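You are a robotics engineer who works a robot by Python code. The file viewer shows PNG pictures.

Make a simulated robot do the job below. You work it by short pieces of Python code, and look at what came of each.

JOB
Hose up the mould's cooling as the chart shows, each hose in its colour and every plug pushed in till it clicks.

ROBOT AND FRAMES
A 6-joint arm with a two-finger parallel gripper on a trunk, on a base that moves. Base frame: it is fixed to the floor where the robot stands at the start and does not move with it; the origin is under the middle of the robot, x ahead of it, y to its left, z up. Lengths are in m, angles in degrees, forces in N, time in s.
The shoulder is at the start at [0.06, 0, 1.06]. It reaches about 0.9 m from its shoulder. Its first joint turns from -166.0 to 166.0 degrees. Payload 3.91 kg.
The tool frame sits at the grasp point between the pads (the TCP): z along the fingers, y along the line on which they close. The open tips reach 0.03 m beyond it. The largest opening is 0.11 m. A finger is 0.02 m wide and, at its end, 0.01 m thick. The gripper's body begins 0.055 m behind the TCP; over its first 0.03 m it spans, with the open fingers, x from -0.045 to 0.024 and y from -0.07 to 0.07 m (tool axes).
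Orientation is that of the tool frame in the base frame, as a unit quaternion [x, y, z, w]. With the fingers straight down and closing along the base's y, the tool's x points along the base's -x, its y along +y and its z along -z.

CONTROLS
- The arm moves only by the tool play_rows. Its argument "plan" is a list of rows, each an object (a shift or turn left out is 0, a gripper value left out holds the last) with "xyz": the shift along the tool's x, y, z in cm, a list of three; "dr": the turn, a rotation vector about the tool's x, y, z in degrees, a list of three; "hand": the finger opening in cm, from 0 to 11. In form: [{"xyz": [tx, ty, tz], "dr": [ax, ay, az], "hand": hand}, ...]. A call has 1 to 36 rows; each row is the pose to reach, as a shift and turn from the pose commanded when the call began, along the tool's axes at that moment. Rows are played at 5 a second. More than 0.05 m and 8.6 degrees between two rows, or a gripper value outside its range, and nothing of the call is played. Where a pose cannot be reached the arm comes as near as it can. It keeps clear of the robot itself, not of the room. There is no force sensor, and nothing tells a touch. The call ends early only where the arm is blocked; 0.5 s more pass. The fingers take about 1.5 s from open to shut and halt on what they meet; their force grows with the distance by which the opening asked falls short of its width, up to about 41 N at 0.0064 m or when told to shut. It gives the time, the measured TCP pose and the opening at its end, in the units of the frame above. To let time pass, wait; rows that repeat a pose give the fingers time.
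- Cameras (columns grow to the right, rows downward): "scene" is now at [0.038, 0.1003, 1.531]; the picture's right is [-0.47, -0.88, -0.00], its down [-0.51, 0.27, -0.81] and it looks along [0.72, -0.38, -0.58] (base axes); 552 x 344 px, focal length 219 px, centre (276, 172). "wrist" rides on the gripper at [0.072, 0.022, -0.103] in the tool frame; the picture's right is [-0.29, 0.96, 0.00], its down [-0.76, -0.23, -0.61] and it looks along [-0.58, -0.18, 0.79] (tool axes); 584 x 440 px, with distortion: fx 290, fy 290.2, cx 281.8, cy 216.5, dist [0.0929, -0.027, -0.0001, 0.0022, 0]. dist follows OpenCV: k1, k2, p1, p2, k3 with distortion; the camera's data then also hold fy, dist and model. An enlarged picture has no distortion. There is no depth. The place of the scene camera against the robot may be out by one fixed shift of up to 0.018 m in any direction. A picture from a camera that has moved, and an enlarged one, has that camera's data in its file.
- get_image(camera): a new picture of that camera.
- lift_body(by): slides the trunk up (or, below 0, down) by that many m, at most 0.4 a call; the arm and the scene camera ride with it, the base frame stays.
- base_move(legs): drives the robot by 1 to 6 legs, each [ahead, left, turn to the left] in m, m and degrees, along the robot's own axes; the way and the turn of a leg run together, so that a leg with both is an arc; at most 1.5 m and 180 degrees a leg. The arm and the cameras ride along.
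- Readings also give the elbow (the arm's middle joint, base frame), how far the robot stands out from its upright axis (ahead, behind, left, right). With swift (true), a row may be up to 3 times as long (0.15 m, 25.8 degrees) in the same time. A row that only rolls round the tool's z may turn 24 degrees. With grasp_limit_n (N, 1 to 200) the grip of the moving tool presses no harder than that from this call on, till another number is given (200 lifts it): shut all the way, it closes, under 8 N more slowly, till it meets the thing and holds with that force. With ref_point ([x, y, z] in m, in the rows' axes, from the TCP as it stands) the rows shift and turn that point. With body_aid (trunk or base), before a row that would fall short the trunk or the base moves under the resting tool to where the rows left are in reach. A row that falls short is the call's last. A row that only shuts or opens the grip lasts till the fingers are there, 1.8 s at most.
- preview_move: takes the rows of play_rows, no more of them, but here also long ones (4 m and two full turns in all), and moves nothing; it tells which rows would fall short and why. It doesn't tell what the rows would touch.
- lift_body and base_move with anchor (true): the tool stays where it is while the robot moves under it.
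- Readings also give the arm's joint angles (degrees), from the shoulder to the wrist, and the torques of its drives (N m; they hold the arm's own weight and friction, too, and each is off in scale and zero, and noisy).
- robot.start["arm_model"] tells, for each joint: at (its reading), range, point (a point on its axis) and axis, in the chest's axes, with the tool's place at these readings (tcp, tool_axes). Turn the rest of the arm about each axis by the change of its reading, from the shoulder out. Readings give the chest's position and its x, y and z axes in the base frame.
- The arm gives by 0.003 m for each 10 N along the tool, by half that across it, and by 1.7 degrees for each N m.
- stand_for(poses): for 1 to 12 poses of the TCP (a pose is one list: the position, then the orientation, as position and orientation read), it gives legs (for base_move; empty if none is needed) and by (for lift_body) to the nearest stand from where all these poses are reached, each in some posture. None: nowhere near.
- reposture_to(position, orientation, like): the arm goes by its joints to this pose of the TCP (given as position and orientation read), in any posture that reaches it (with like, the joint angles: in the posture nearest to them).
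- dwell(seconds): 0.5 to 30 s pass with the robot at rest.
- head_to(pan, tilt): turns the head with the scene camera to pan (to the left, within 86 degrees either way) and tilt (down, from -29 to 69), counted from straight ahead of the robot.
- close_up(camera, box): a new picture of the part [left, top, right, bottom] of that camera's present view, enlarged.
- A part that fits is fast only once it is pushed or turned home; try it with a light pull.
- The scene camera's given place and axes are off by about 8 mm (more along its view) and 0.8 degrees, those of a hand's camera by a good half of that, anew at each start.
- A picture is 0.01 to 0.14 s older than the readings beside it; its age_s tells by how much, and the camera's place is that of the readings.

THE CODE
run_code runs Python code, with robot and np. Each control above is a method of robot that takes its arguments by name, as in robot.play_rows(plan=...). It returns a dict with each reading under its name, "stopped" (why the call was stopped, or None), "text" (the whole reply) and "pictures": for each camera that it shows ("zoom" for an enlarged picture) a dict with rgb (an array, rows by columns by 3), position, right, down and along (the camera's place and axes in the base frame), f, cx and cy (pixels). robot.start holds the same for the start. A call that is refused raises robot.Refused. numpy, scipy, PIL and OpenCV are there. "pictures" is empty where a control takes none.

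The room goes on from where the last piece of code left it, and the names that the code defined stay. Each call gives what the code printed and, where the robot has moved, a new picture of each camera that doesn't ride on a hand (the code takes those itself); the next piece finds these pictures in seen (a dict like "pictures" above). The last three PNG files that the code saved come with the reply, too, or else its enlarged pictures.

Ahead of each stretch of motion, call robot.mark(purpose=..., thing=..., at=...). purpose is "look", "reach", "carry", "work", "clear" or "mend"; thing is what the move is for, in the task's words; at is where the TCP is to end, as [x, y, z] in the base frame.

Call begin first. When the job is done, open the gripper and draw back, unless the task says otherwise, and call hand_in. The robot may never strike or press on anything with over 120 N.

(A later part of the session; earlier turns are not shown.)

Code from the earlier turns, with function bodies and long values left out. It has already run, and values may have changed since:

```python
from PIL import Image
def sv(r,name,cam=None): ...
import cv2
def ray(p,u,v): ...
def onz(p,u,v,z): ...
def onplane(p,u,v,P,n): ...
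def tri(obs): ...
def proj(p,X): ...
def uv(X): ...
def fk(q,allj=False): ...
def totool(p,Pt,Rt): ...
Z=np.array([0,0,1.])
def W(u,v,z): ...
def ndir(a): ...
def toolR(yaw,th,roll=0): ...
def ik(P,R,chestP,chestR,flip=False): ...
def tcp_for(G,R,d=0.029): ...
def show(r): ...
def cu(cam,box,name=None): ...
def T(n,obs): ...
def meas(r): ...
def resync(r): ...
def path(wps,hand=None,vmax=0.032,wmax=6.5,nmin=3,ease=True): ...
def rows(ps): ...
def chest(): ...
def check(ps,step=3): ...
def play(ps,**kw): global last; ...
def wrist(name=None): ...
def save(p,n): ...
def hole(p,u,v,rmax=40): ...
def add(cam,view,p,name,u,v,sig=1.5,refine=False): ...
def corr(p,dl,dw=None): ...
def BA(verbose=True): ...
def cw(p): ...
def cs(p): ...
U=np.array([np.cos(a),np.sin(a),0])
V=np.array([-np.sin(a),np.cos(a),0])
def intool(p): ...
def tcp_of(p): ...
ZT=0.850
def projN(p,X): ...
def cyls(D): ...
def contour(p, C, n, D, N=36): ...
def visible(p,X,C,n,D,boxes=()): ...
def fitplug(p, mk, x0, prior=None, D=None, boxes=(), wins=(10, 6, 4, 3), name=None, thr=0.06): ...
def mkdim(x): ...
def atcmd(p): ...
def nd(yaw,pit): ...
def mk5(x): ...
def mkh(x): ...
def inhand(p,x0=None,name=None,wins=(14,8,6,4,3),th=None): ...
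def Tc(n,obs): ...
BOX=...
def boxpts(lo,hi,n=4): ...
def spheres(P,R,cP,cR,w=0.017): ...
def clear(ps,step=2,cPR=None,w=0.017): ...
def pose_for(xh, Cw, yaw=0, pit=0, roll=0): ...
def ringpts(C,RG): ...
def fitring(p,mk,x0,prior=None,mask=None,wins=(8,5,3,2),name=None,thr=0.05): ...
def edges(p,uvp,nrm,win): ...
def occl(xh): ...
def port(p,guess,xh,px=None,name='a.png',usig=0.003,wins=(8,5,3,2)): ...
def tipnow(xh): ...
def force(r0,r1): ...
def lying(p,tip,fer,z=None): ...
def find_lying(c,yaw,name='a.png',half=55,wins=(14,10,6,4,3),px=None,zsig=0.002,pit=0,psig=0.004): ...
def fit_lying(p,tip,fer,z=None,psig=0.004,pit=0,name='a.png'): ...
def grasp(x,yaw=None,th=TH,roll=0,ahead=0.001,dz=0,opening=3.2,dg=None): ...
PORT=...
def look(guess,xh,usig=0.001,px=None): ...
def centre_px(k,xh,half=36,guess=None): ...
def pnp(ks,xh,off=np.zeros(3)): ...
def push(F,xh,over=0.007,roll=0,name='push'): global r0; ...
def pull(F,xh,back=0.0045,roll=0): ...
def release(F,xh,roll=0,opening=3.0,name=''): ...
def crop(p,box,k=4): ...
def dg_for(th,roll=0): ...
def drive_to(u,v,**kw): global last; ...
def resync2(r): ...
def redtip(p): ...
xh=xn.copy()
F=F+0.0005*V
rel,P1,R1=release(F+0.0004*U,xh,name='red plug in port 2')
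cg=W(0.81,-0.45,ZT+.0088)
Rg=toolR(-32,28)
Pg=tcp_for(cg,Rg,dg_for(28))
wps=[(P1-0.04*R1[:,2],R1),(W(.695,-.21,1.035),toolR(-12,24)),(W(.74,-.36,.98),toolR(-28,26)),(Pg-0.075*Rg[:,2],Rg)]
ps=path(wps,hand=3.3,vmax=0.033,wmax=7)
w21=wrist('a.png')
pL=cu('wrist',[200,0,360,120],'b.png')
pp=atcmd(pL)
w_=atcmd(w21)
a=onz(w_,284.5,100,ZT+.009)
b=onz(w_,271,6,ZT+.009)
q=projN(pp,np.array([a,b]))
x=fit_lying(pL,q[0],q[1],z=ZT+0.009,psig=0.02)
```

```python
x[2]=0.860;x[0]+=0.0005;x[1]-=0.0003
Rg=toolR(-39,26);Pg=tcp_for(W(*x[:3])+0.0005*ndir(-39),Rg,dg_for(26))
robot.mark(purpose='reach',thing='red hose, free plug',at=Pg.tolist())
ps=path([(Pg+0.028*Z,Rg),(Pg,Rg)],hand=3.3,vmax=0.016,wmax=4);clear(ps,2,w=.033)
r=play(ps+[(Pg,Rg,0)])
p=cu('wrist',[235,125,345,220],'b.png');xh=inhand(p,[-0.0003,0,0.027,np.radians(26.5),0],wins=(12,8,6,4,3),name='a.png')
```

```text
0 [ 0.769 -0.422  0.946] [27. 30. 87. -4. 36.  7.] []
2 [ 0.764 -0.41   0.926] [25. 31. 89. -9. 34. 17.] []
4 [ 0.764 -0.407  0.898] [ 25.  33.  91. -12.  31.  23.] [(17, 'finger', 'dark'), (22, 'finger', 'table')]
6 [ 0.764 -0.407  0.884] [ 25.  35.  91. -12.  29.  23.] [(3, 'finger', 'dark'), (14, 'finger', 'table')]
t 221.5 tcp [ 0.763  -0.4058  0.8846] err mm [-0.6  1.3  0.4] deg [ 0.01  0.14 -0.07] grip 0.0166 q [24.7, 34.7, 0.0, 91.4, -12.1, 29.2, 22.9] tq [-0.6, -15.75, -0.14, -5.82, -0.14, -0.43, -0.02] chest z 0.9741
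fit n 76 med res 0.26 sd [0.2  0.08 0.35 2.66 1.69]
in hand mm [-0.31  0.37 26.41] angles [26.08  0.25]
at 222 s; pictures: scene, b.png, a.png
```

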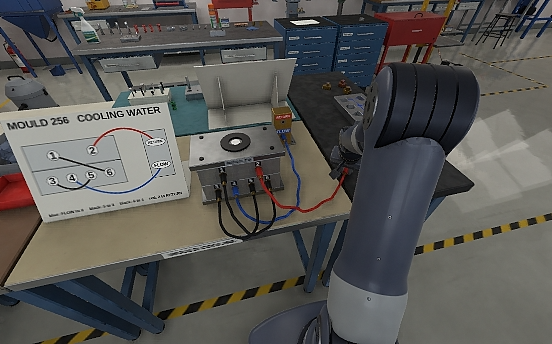

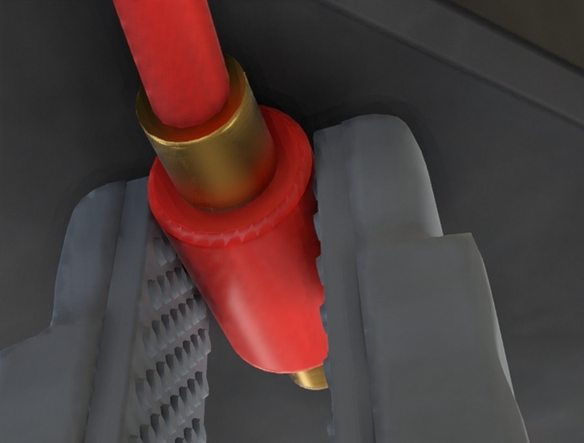

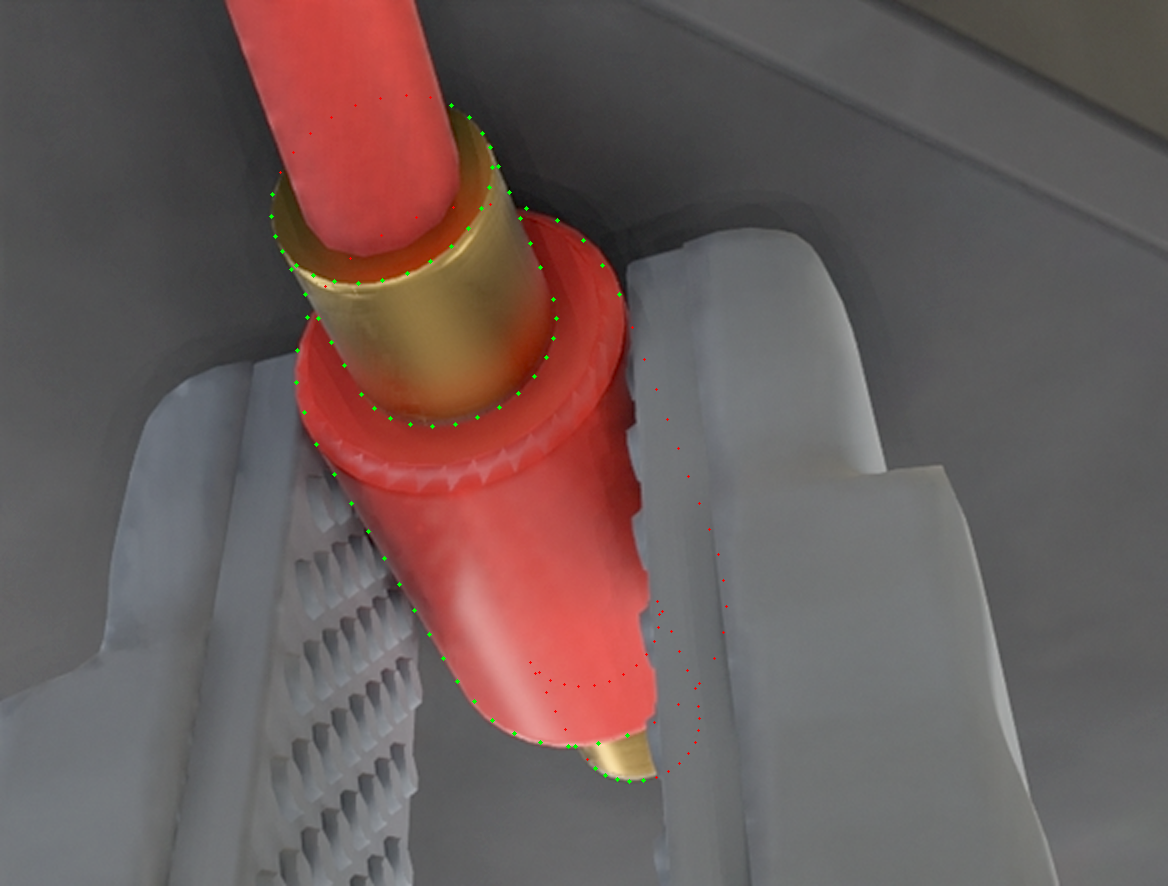

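```python
xh[4]*=0.5;RETp=W(0.9805,-0.2318,0.9678)
robot.mark(purpose='carry',thing='red hose plug to RETURN',at=pose_for(xh,RETp-0.015*U,0,0,10)[0].tolist())
wps=[pose_for(xh,W(.777,-.403,.895),-36,0,2),pose_for(xh,W(.82,-.33,.955),-18,0,7),pose_for(xh,W(.888,-.252,.971),-3,0,10),pose_for(xh,RETp-0.050*U+0.005*V+0.001*Z,0,0,10)]
ps=path(wps,vmax=0.027,wmax=6);clear(ps,2);clear([pose_for(xh,RETp-0.014*U,0,0,10)+(0,)])
r=play(ps)
F,xn=look(RETp,xh,usig=0.0008)
```

```text
0 [ 0.764 -0.406  0.891] [ 25.  34.  91. -11.  30.  21.] [(9, 'finger', 'dark'), (21, 'finger', 'table')]
2 [ 0.77  -0.389  0.932] [24. 29. 90. -2. 35. 11.] []
4 [ 0.791 -0.354  0.965] [22. 27. 86.  6. 40. -1.] []
6 [ 0.819 -0.314  0.983] [ 19.  29.  81.  14.  45. -11.] []
8 [ 0.854 -0.275  0.992] [ 15.  32.  75.  17.  50. -16.] []
10 [ 0.895 -0.243  0.994] [ 12.  37.  66.  17.  53. -16.] []
12 [ 0.919 -0.231  0.992] [ 10.  41.  61.  17.  55. -15.] [(15, 'body', 'top'), (24, 'cam', 'top')]
0 [ 0.955 -0.236  0.991] [ 10.  47.  50.  16.  59. -13.] [(3, 'finger', 'manif')]
t 224.6 tcp [ 0.919  -0.2304  0.9895] err mm [ 0.4  0.8 -2.5] deg [-0.03  0.09 -0.19] grip 0.0165 q [10.0, 40.8, 0.0, 60.9, 16.6, 54.8, -14.8] tq [-0.69, -18.16, -0.22, -7.1, 0.21, -0.26, -0.03] chest z 0.9741
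fit n 76 med res 0.3 sd [0.23 0.09 0.38 3.34 1.98]
in hand mm [-0.74  0.21 27.06] angles [25.74 -0.01]
ring n 30 med 1.12 sd [1.21 0.14 0.64]
port (cmd frame) [ 0.9808 -0.2303  0.9693] vs guess mm [0.3 1.5 1.5]
port - tip mm [20.6412 -3.3173  0.7962] axis [ 1.     -0.0034  0.0053]
pic tcp - cmd [-0.4295  1.9565 -2.917 ]
at 225 s; pictures: scene, c.png, b.png, a.png
```

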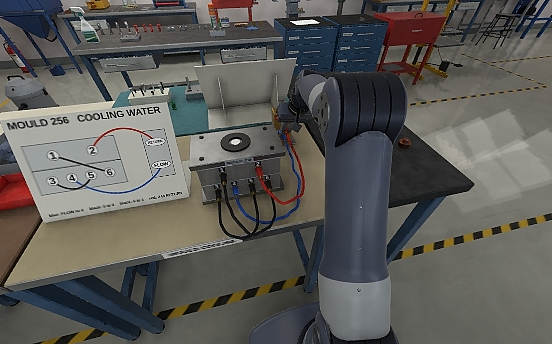

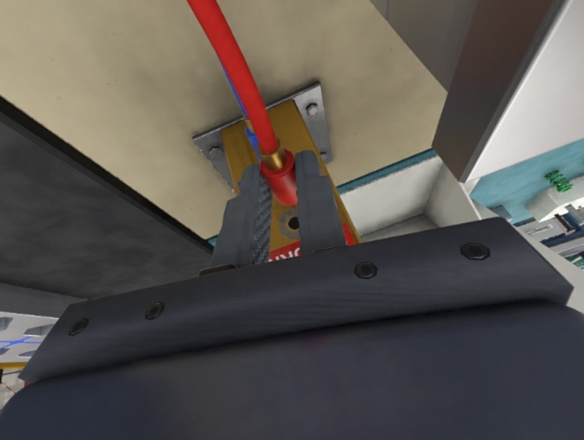

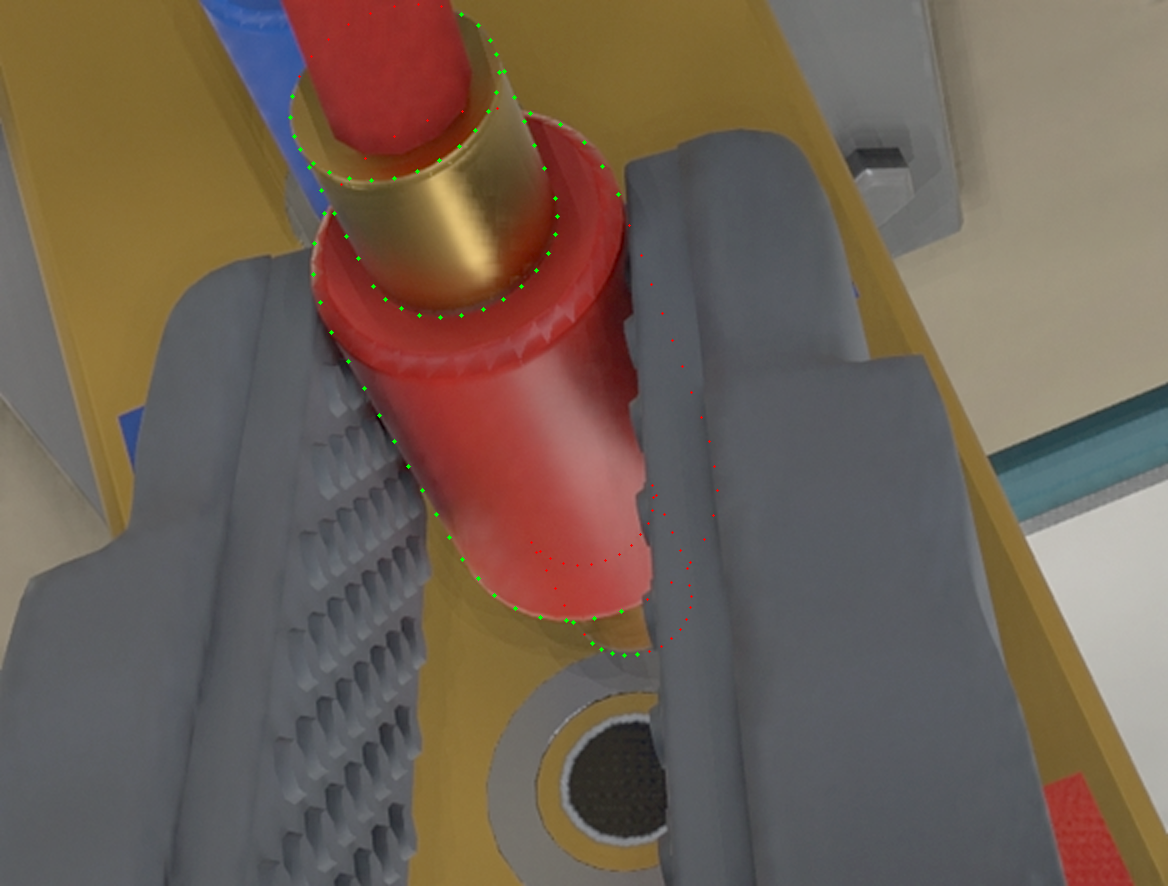

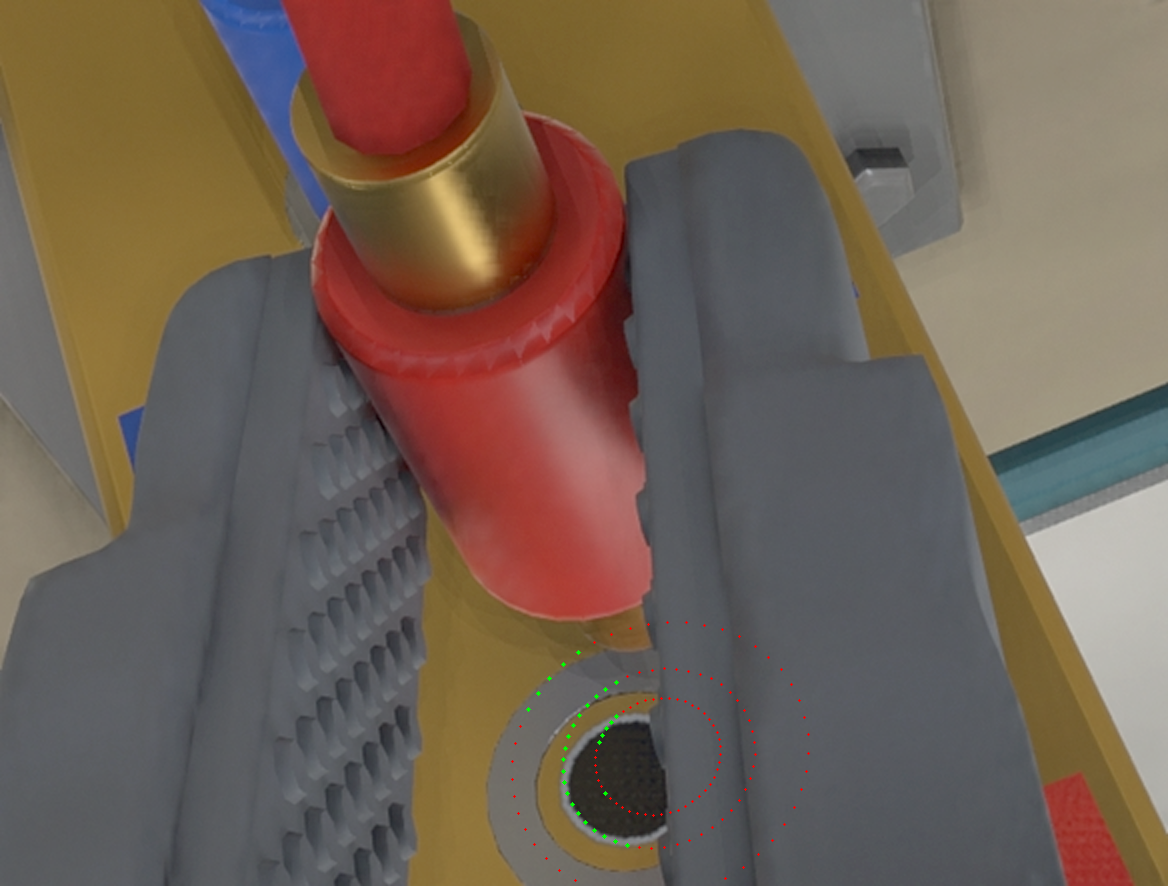

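```python
p=cu('wrist',[240,175,350,258]);p0=LASTP
px=(np.array([316,390])-[p0['cx'],p0['cy']])/p0['f']*p['f']+[p['cx'],p['cy']]
F=port(p,RETp,xn,px=px,usig=0.0008,wins=(5,3,2));t,n=tipnow(xn);print('port - tip mm',1000*uv(F-t))
F_free=port(p,RETp,xn,px=px,usig=0.02,wins=(5,3,2),name=None)
```

```text
ring n 68 med 0.22 sd [0.89 0.11 0.46]
port (cmd frame) [ 0.9824 -0.233   0.9695] vs guess mm [ 1.9 -1.2  1.7]
port - tip mm [22.2317 -5.9863  0.9572]
ring n 68 med 0.22 sd [0.87 0.11 0.45]
port (cmd frame) [ 0.9831 -0.2331  0.9691] vs guess mm [ 2.6 -1.3  1.3]
at 225 s; pictures: a.png
```

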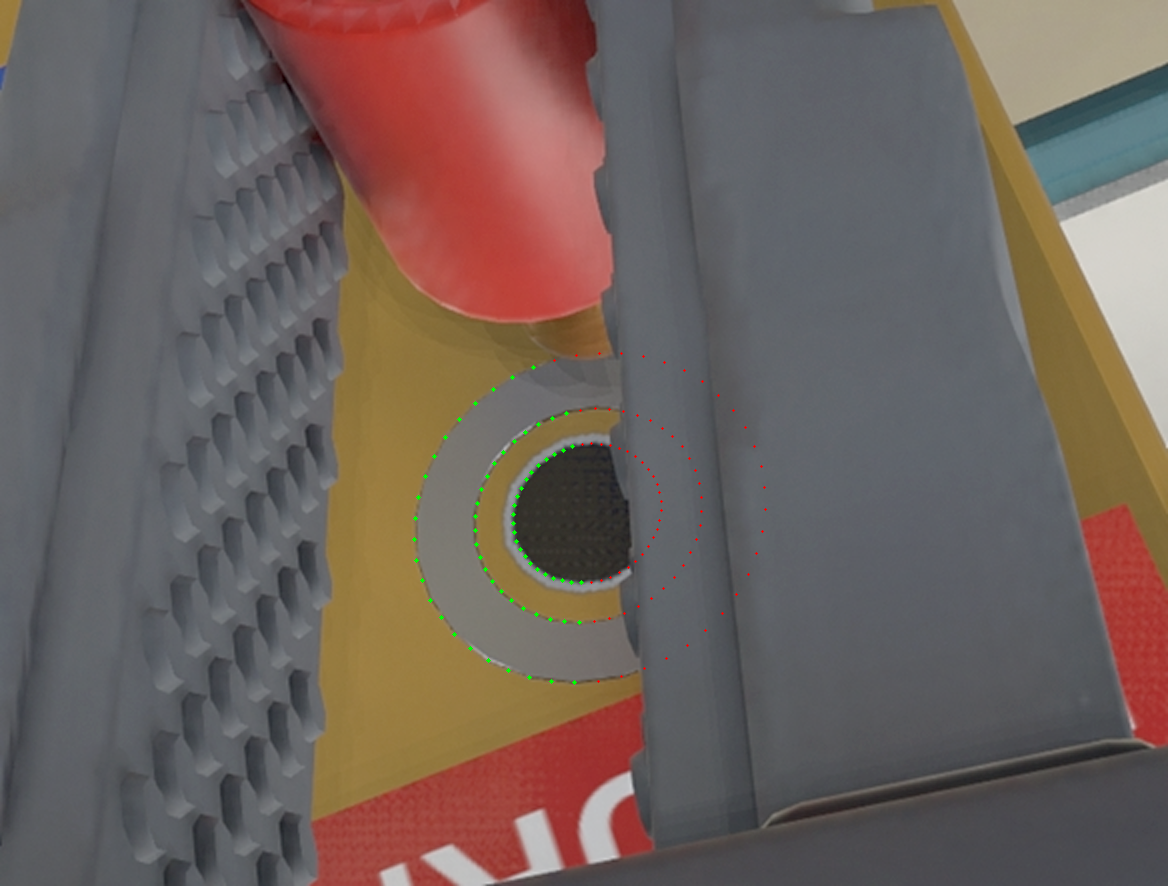

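```python
xh=xn.copy();xh[4]*=0.6;F=W(0.9817,-0.2329,0.9700)
pa=push(F,xh,roll=10,name='push red plug into RETURN')
```

```text
t 226.6 tcp [ 0.9545 -0.2373  0.9933] err mm [-6.8 -0.  -0.4] deg [0.13 0.98 0.17] grip 0.0165 q [10.0, 47.7, 0.0, 48.4, 15.5, 61.6, -13.2] tq [-2.64, -19.26, -0.14, -12.37, 1.02, -3.77, -0.05] chest z 0.9749
force [16.8  0.7  1.5]
pic tcp - cmd [-7.7449  0.8353  0.337 ]
at 227 s; pictures: scene, a.png
```

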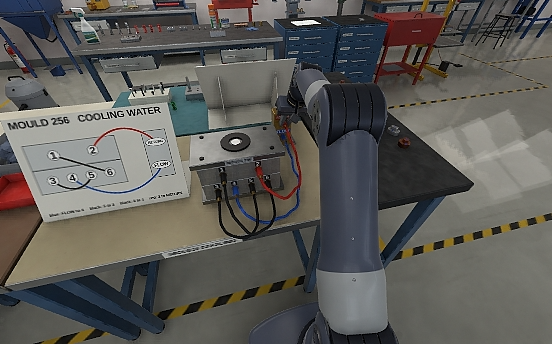

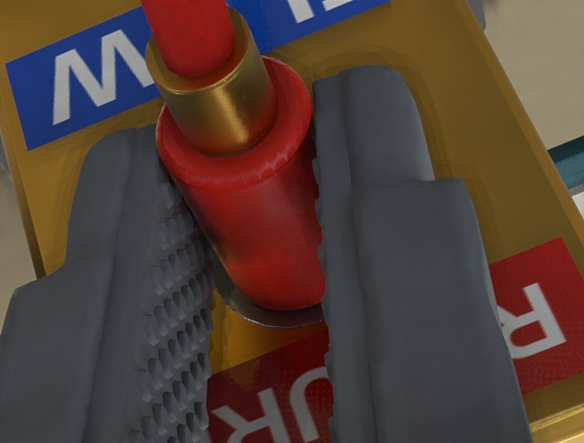

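```python
pb=pull(F,xh,back=0.006,roll=10)
```

```text
t 227.6 tcp [ 0.952  -0.237   0.9923] err mm [ 3.7  0.2 -1.4] deg [-0.09 -0.95 -0.13] grip 0.0165 q [10.1, 45.8, 0.0, 52.0, 16.2, 58.0, -14.2] tq [1.07, -20.12, 0.08, -3.54, -0.16, 2.11, -0.09] chest z 0.9743
force [-13.5  -0.6   2.2]
pic tcp - cmd [ 3.119   1.017  -2.4158]
at 228 s; pictures: scene, b.png
```

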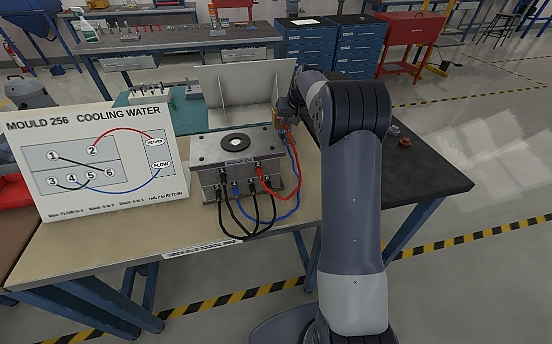

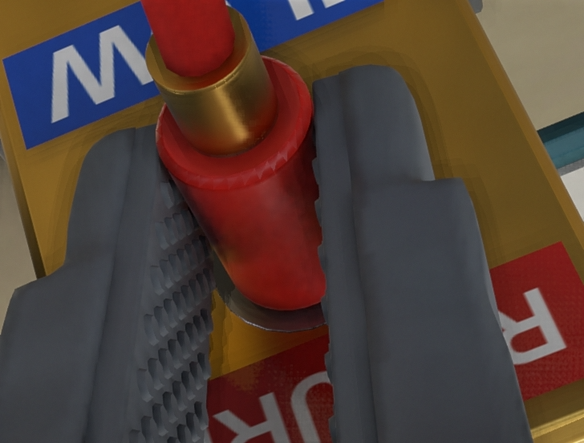

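```python
rel,P1,R1=release(F+0.0005*U-0.0008*Z,xh,roll=10,opening=3.2,name='red plug in RETURN')
Pend=W(.72,-.36,1.12);robot.mark(purpose='clear',thing='draw back from the mould',at=Pend.tolist())
r=play(rel)
ps=path([(P1-0.05*R1[:,2],R1),(W(.84,-.30,1.10),toolR(8,30,5)),(Pend,toolR(18,32))],hand=lambda s:3.2+7.8*min(1,max(0,(s-0.2)/0.6)),vmax=0.03,wmax=6);clear(ps,2,w=0.06)
r=play(ps)
f1=cu('scene',[180,125,320,245],'a.png');wf=wrist('b.png');f2=cu('scene',[245,100,330,160],'c.png')
```

```text
t 228.2 tcp [ 0.9523 -0.2358  0.9914] err mm [-0.8  1.5 -1.5] deg [ 0.22 -0.06 -0.05] grip 0.0326 q [9.9, 46.7, 0.0, 50.5, 15.9, 59.6, -13.5] tq [-0.17, -19.65, 0.03, -7.41, 0.18, -0.25, 0.03] chest z 0.9738
0 [ 0.951 -0.238  0.999] [ 10.  46.  50.  16.  61. -14.] [(7, 'finger', 'manif')]
2 [ 0.927 -0.247  1.042] [ 12.  41.  51.  16.  65. -14.] []
4 [ 0.889 -0.27   1.076] [ 15.  34.  57.  17.  65. -21.] []
6 [ 0.845 -0.297  1.099] [ 20.  27.  64.  19.  65. -31.] []
8 [ 0.796 -0.323  1.111] [ 25.  21.  70.  23.  66. -42.] []
10 [ 0.746 -0.348  1.119] [ 32.  16.  75.  26.  69. -53.] []
12 [ 0.72 -0.36  1.12] [ 36.  14.  78.  27.  70. -59.] []
t 231.2 tcp [ 0.7196 -0.359   1.1194] err mm [-0.4  1.  -0.6] deg [-0.04  0.08  0.25] grip 0.1098 q [35.3, 13.8, 0.0, 78.2, 27.1, 70.2, -59.5] tq [-1.23, -10.43, 0.45, -7.85, 0.41, -0.18, -0.01] chest z 0.9745
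at 231 s; pictures: scene, a.png, b.png, c.png
```

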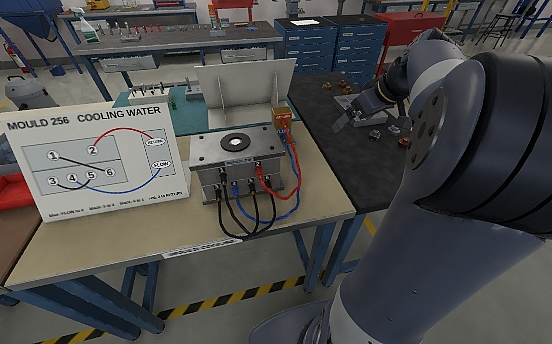

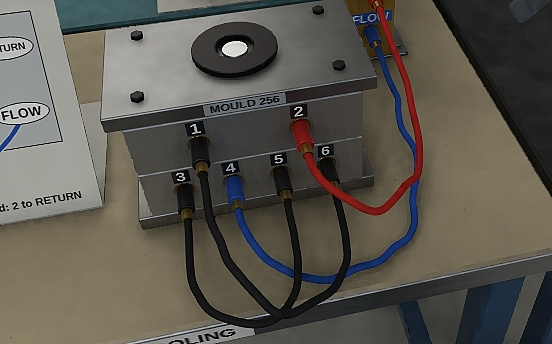

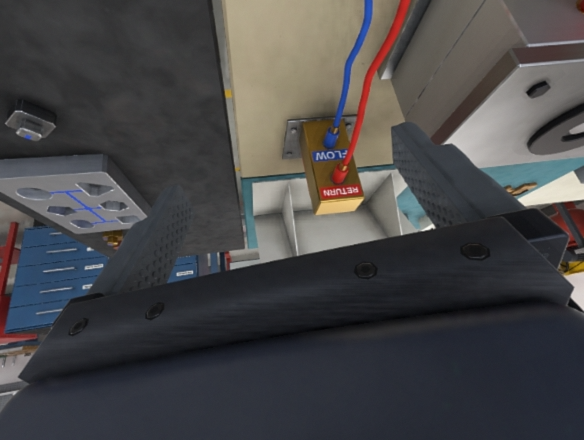

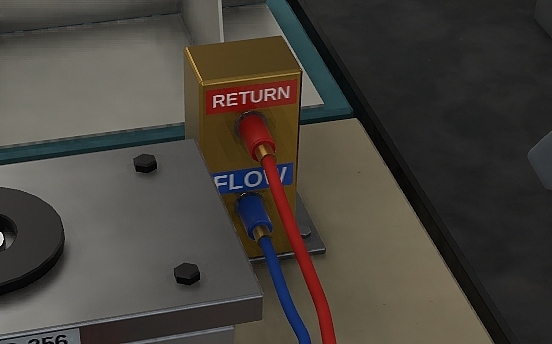

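```python
g1=cu('scene',[205,152,297,209]);g2=cu('wrist',[290,110,390,200],'b.png')
im=g1['rgb'].copy();pp=cs(g1)
for k,P in PORT.items():
    for s in(0.0,0.031,0.043):
        a=projN(pp,(P-s*U)[None])[0];cv2.circle(im,(int(round(a[0])),int(round(a[1]))),1,(0,255,0),-1)
Image.fromarray(cv2.resize(im,None,fx=2,fy=2,interpolation=cv2.INTER_CUBIC)).save('a.png')
sf=seen['scene'];print('chart corners expected px',[proj(cs(sf),W(*c)).round(0) for c in[(0.7977,0.5577,0.856),(0.790,0.139,0.86),(0.9435,0.136,1.114)]],'white',proj(cs(sf),W(1.2185,0.064,1.12)).round(0))
```

```text
chart corners expected px [array([ 44., 223.]), array([189., 197.]), array([167., 102.])] white [193.  66.]
at 231 s; pictures: b.png, a.png
```

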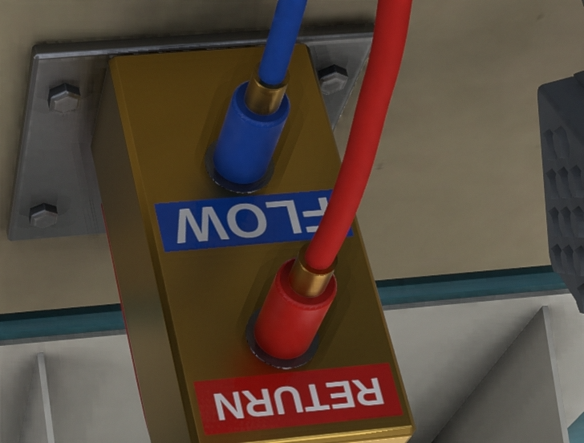

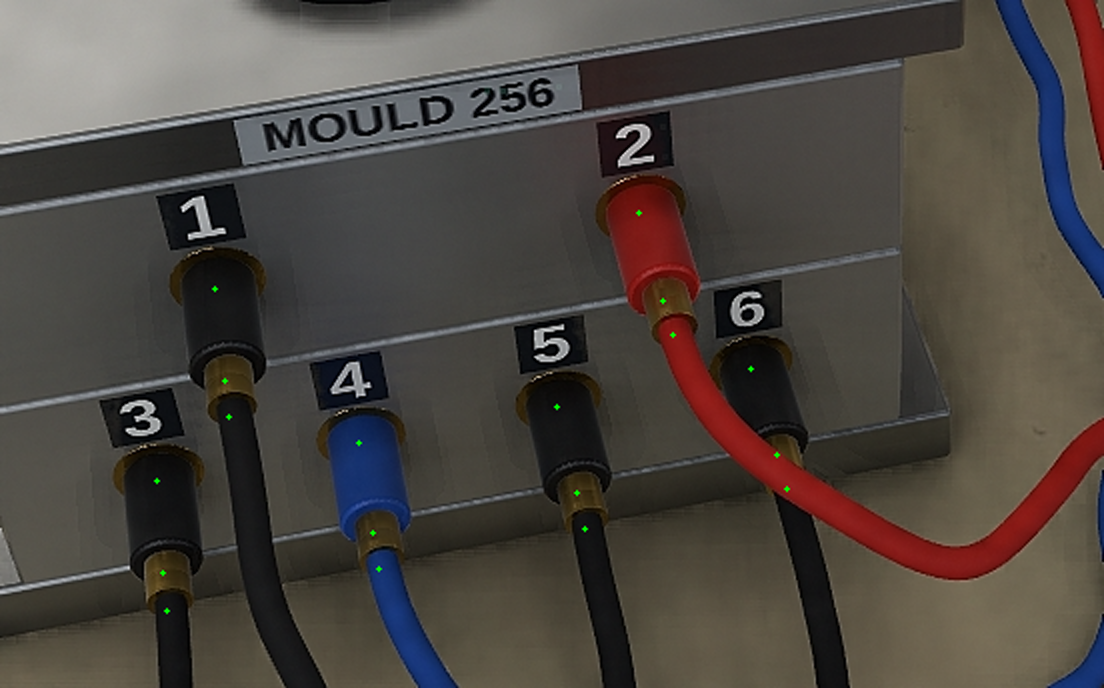

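Request:
hand_in()

```text
Handed in.
```

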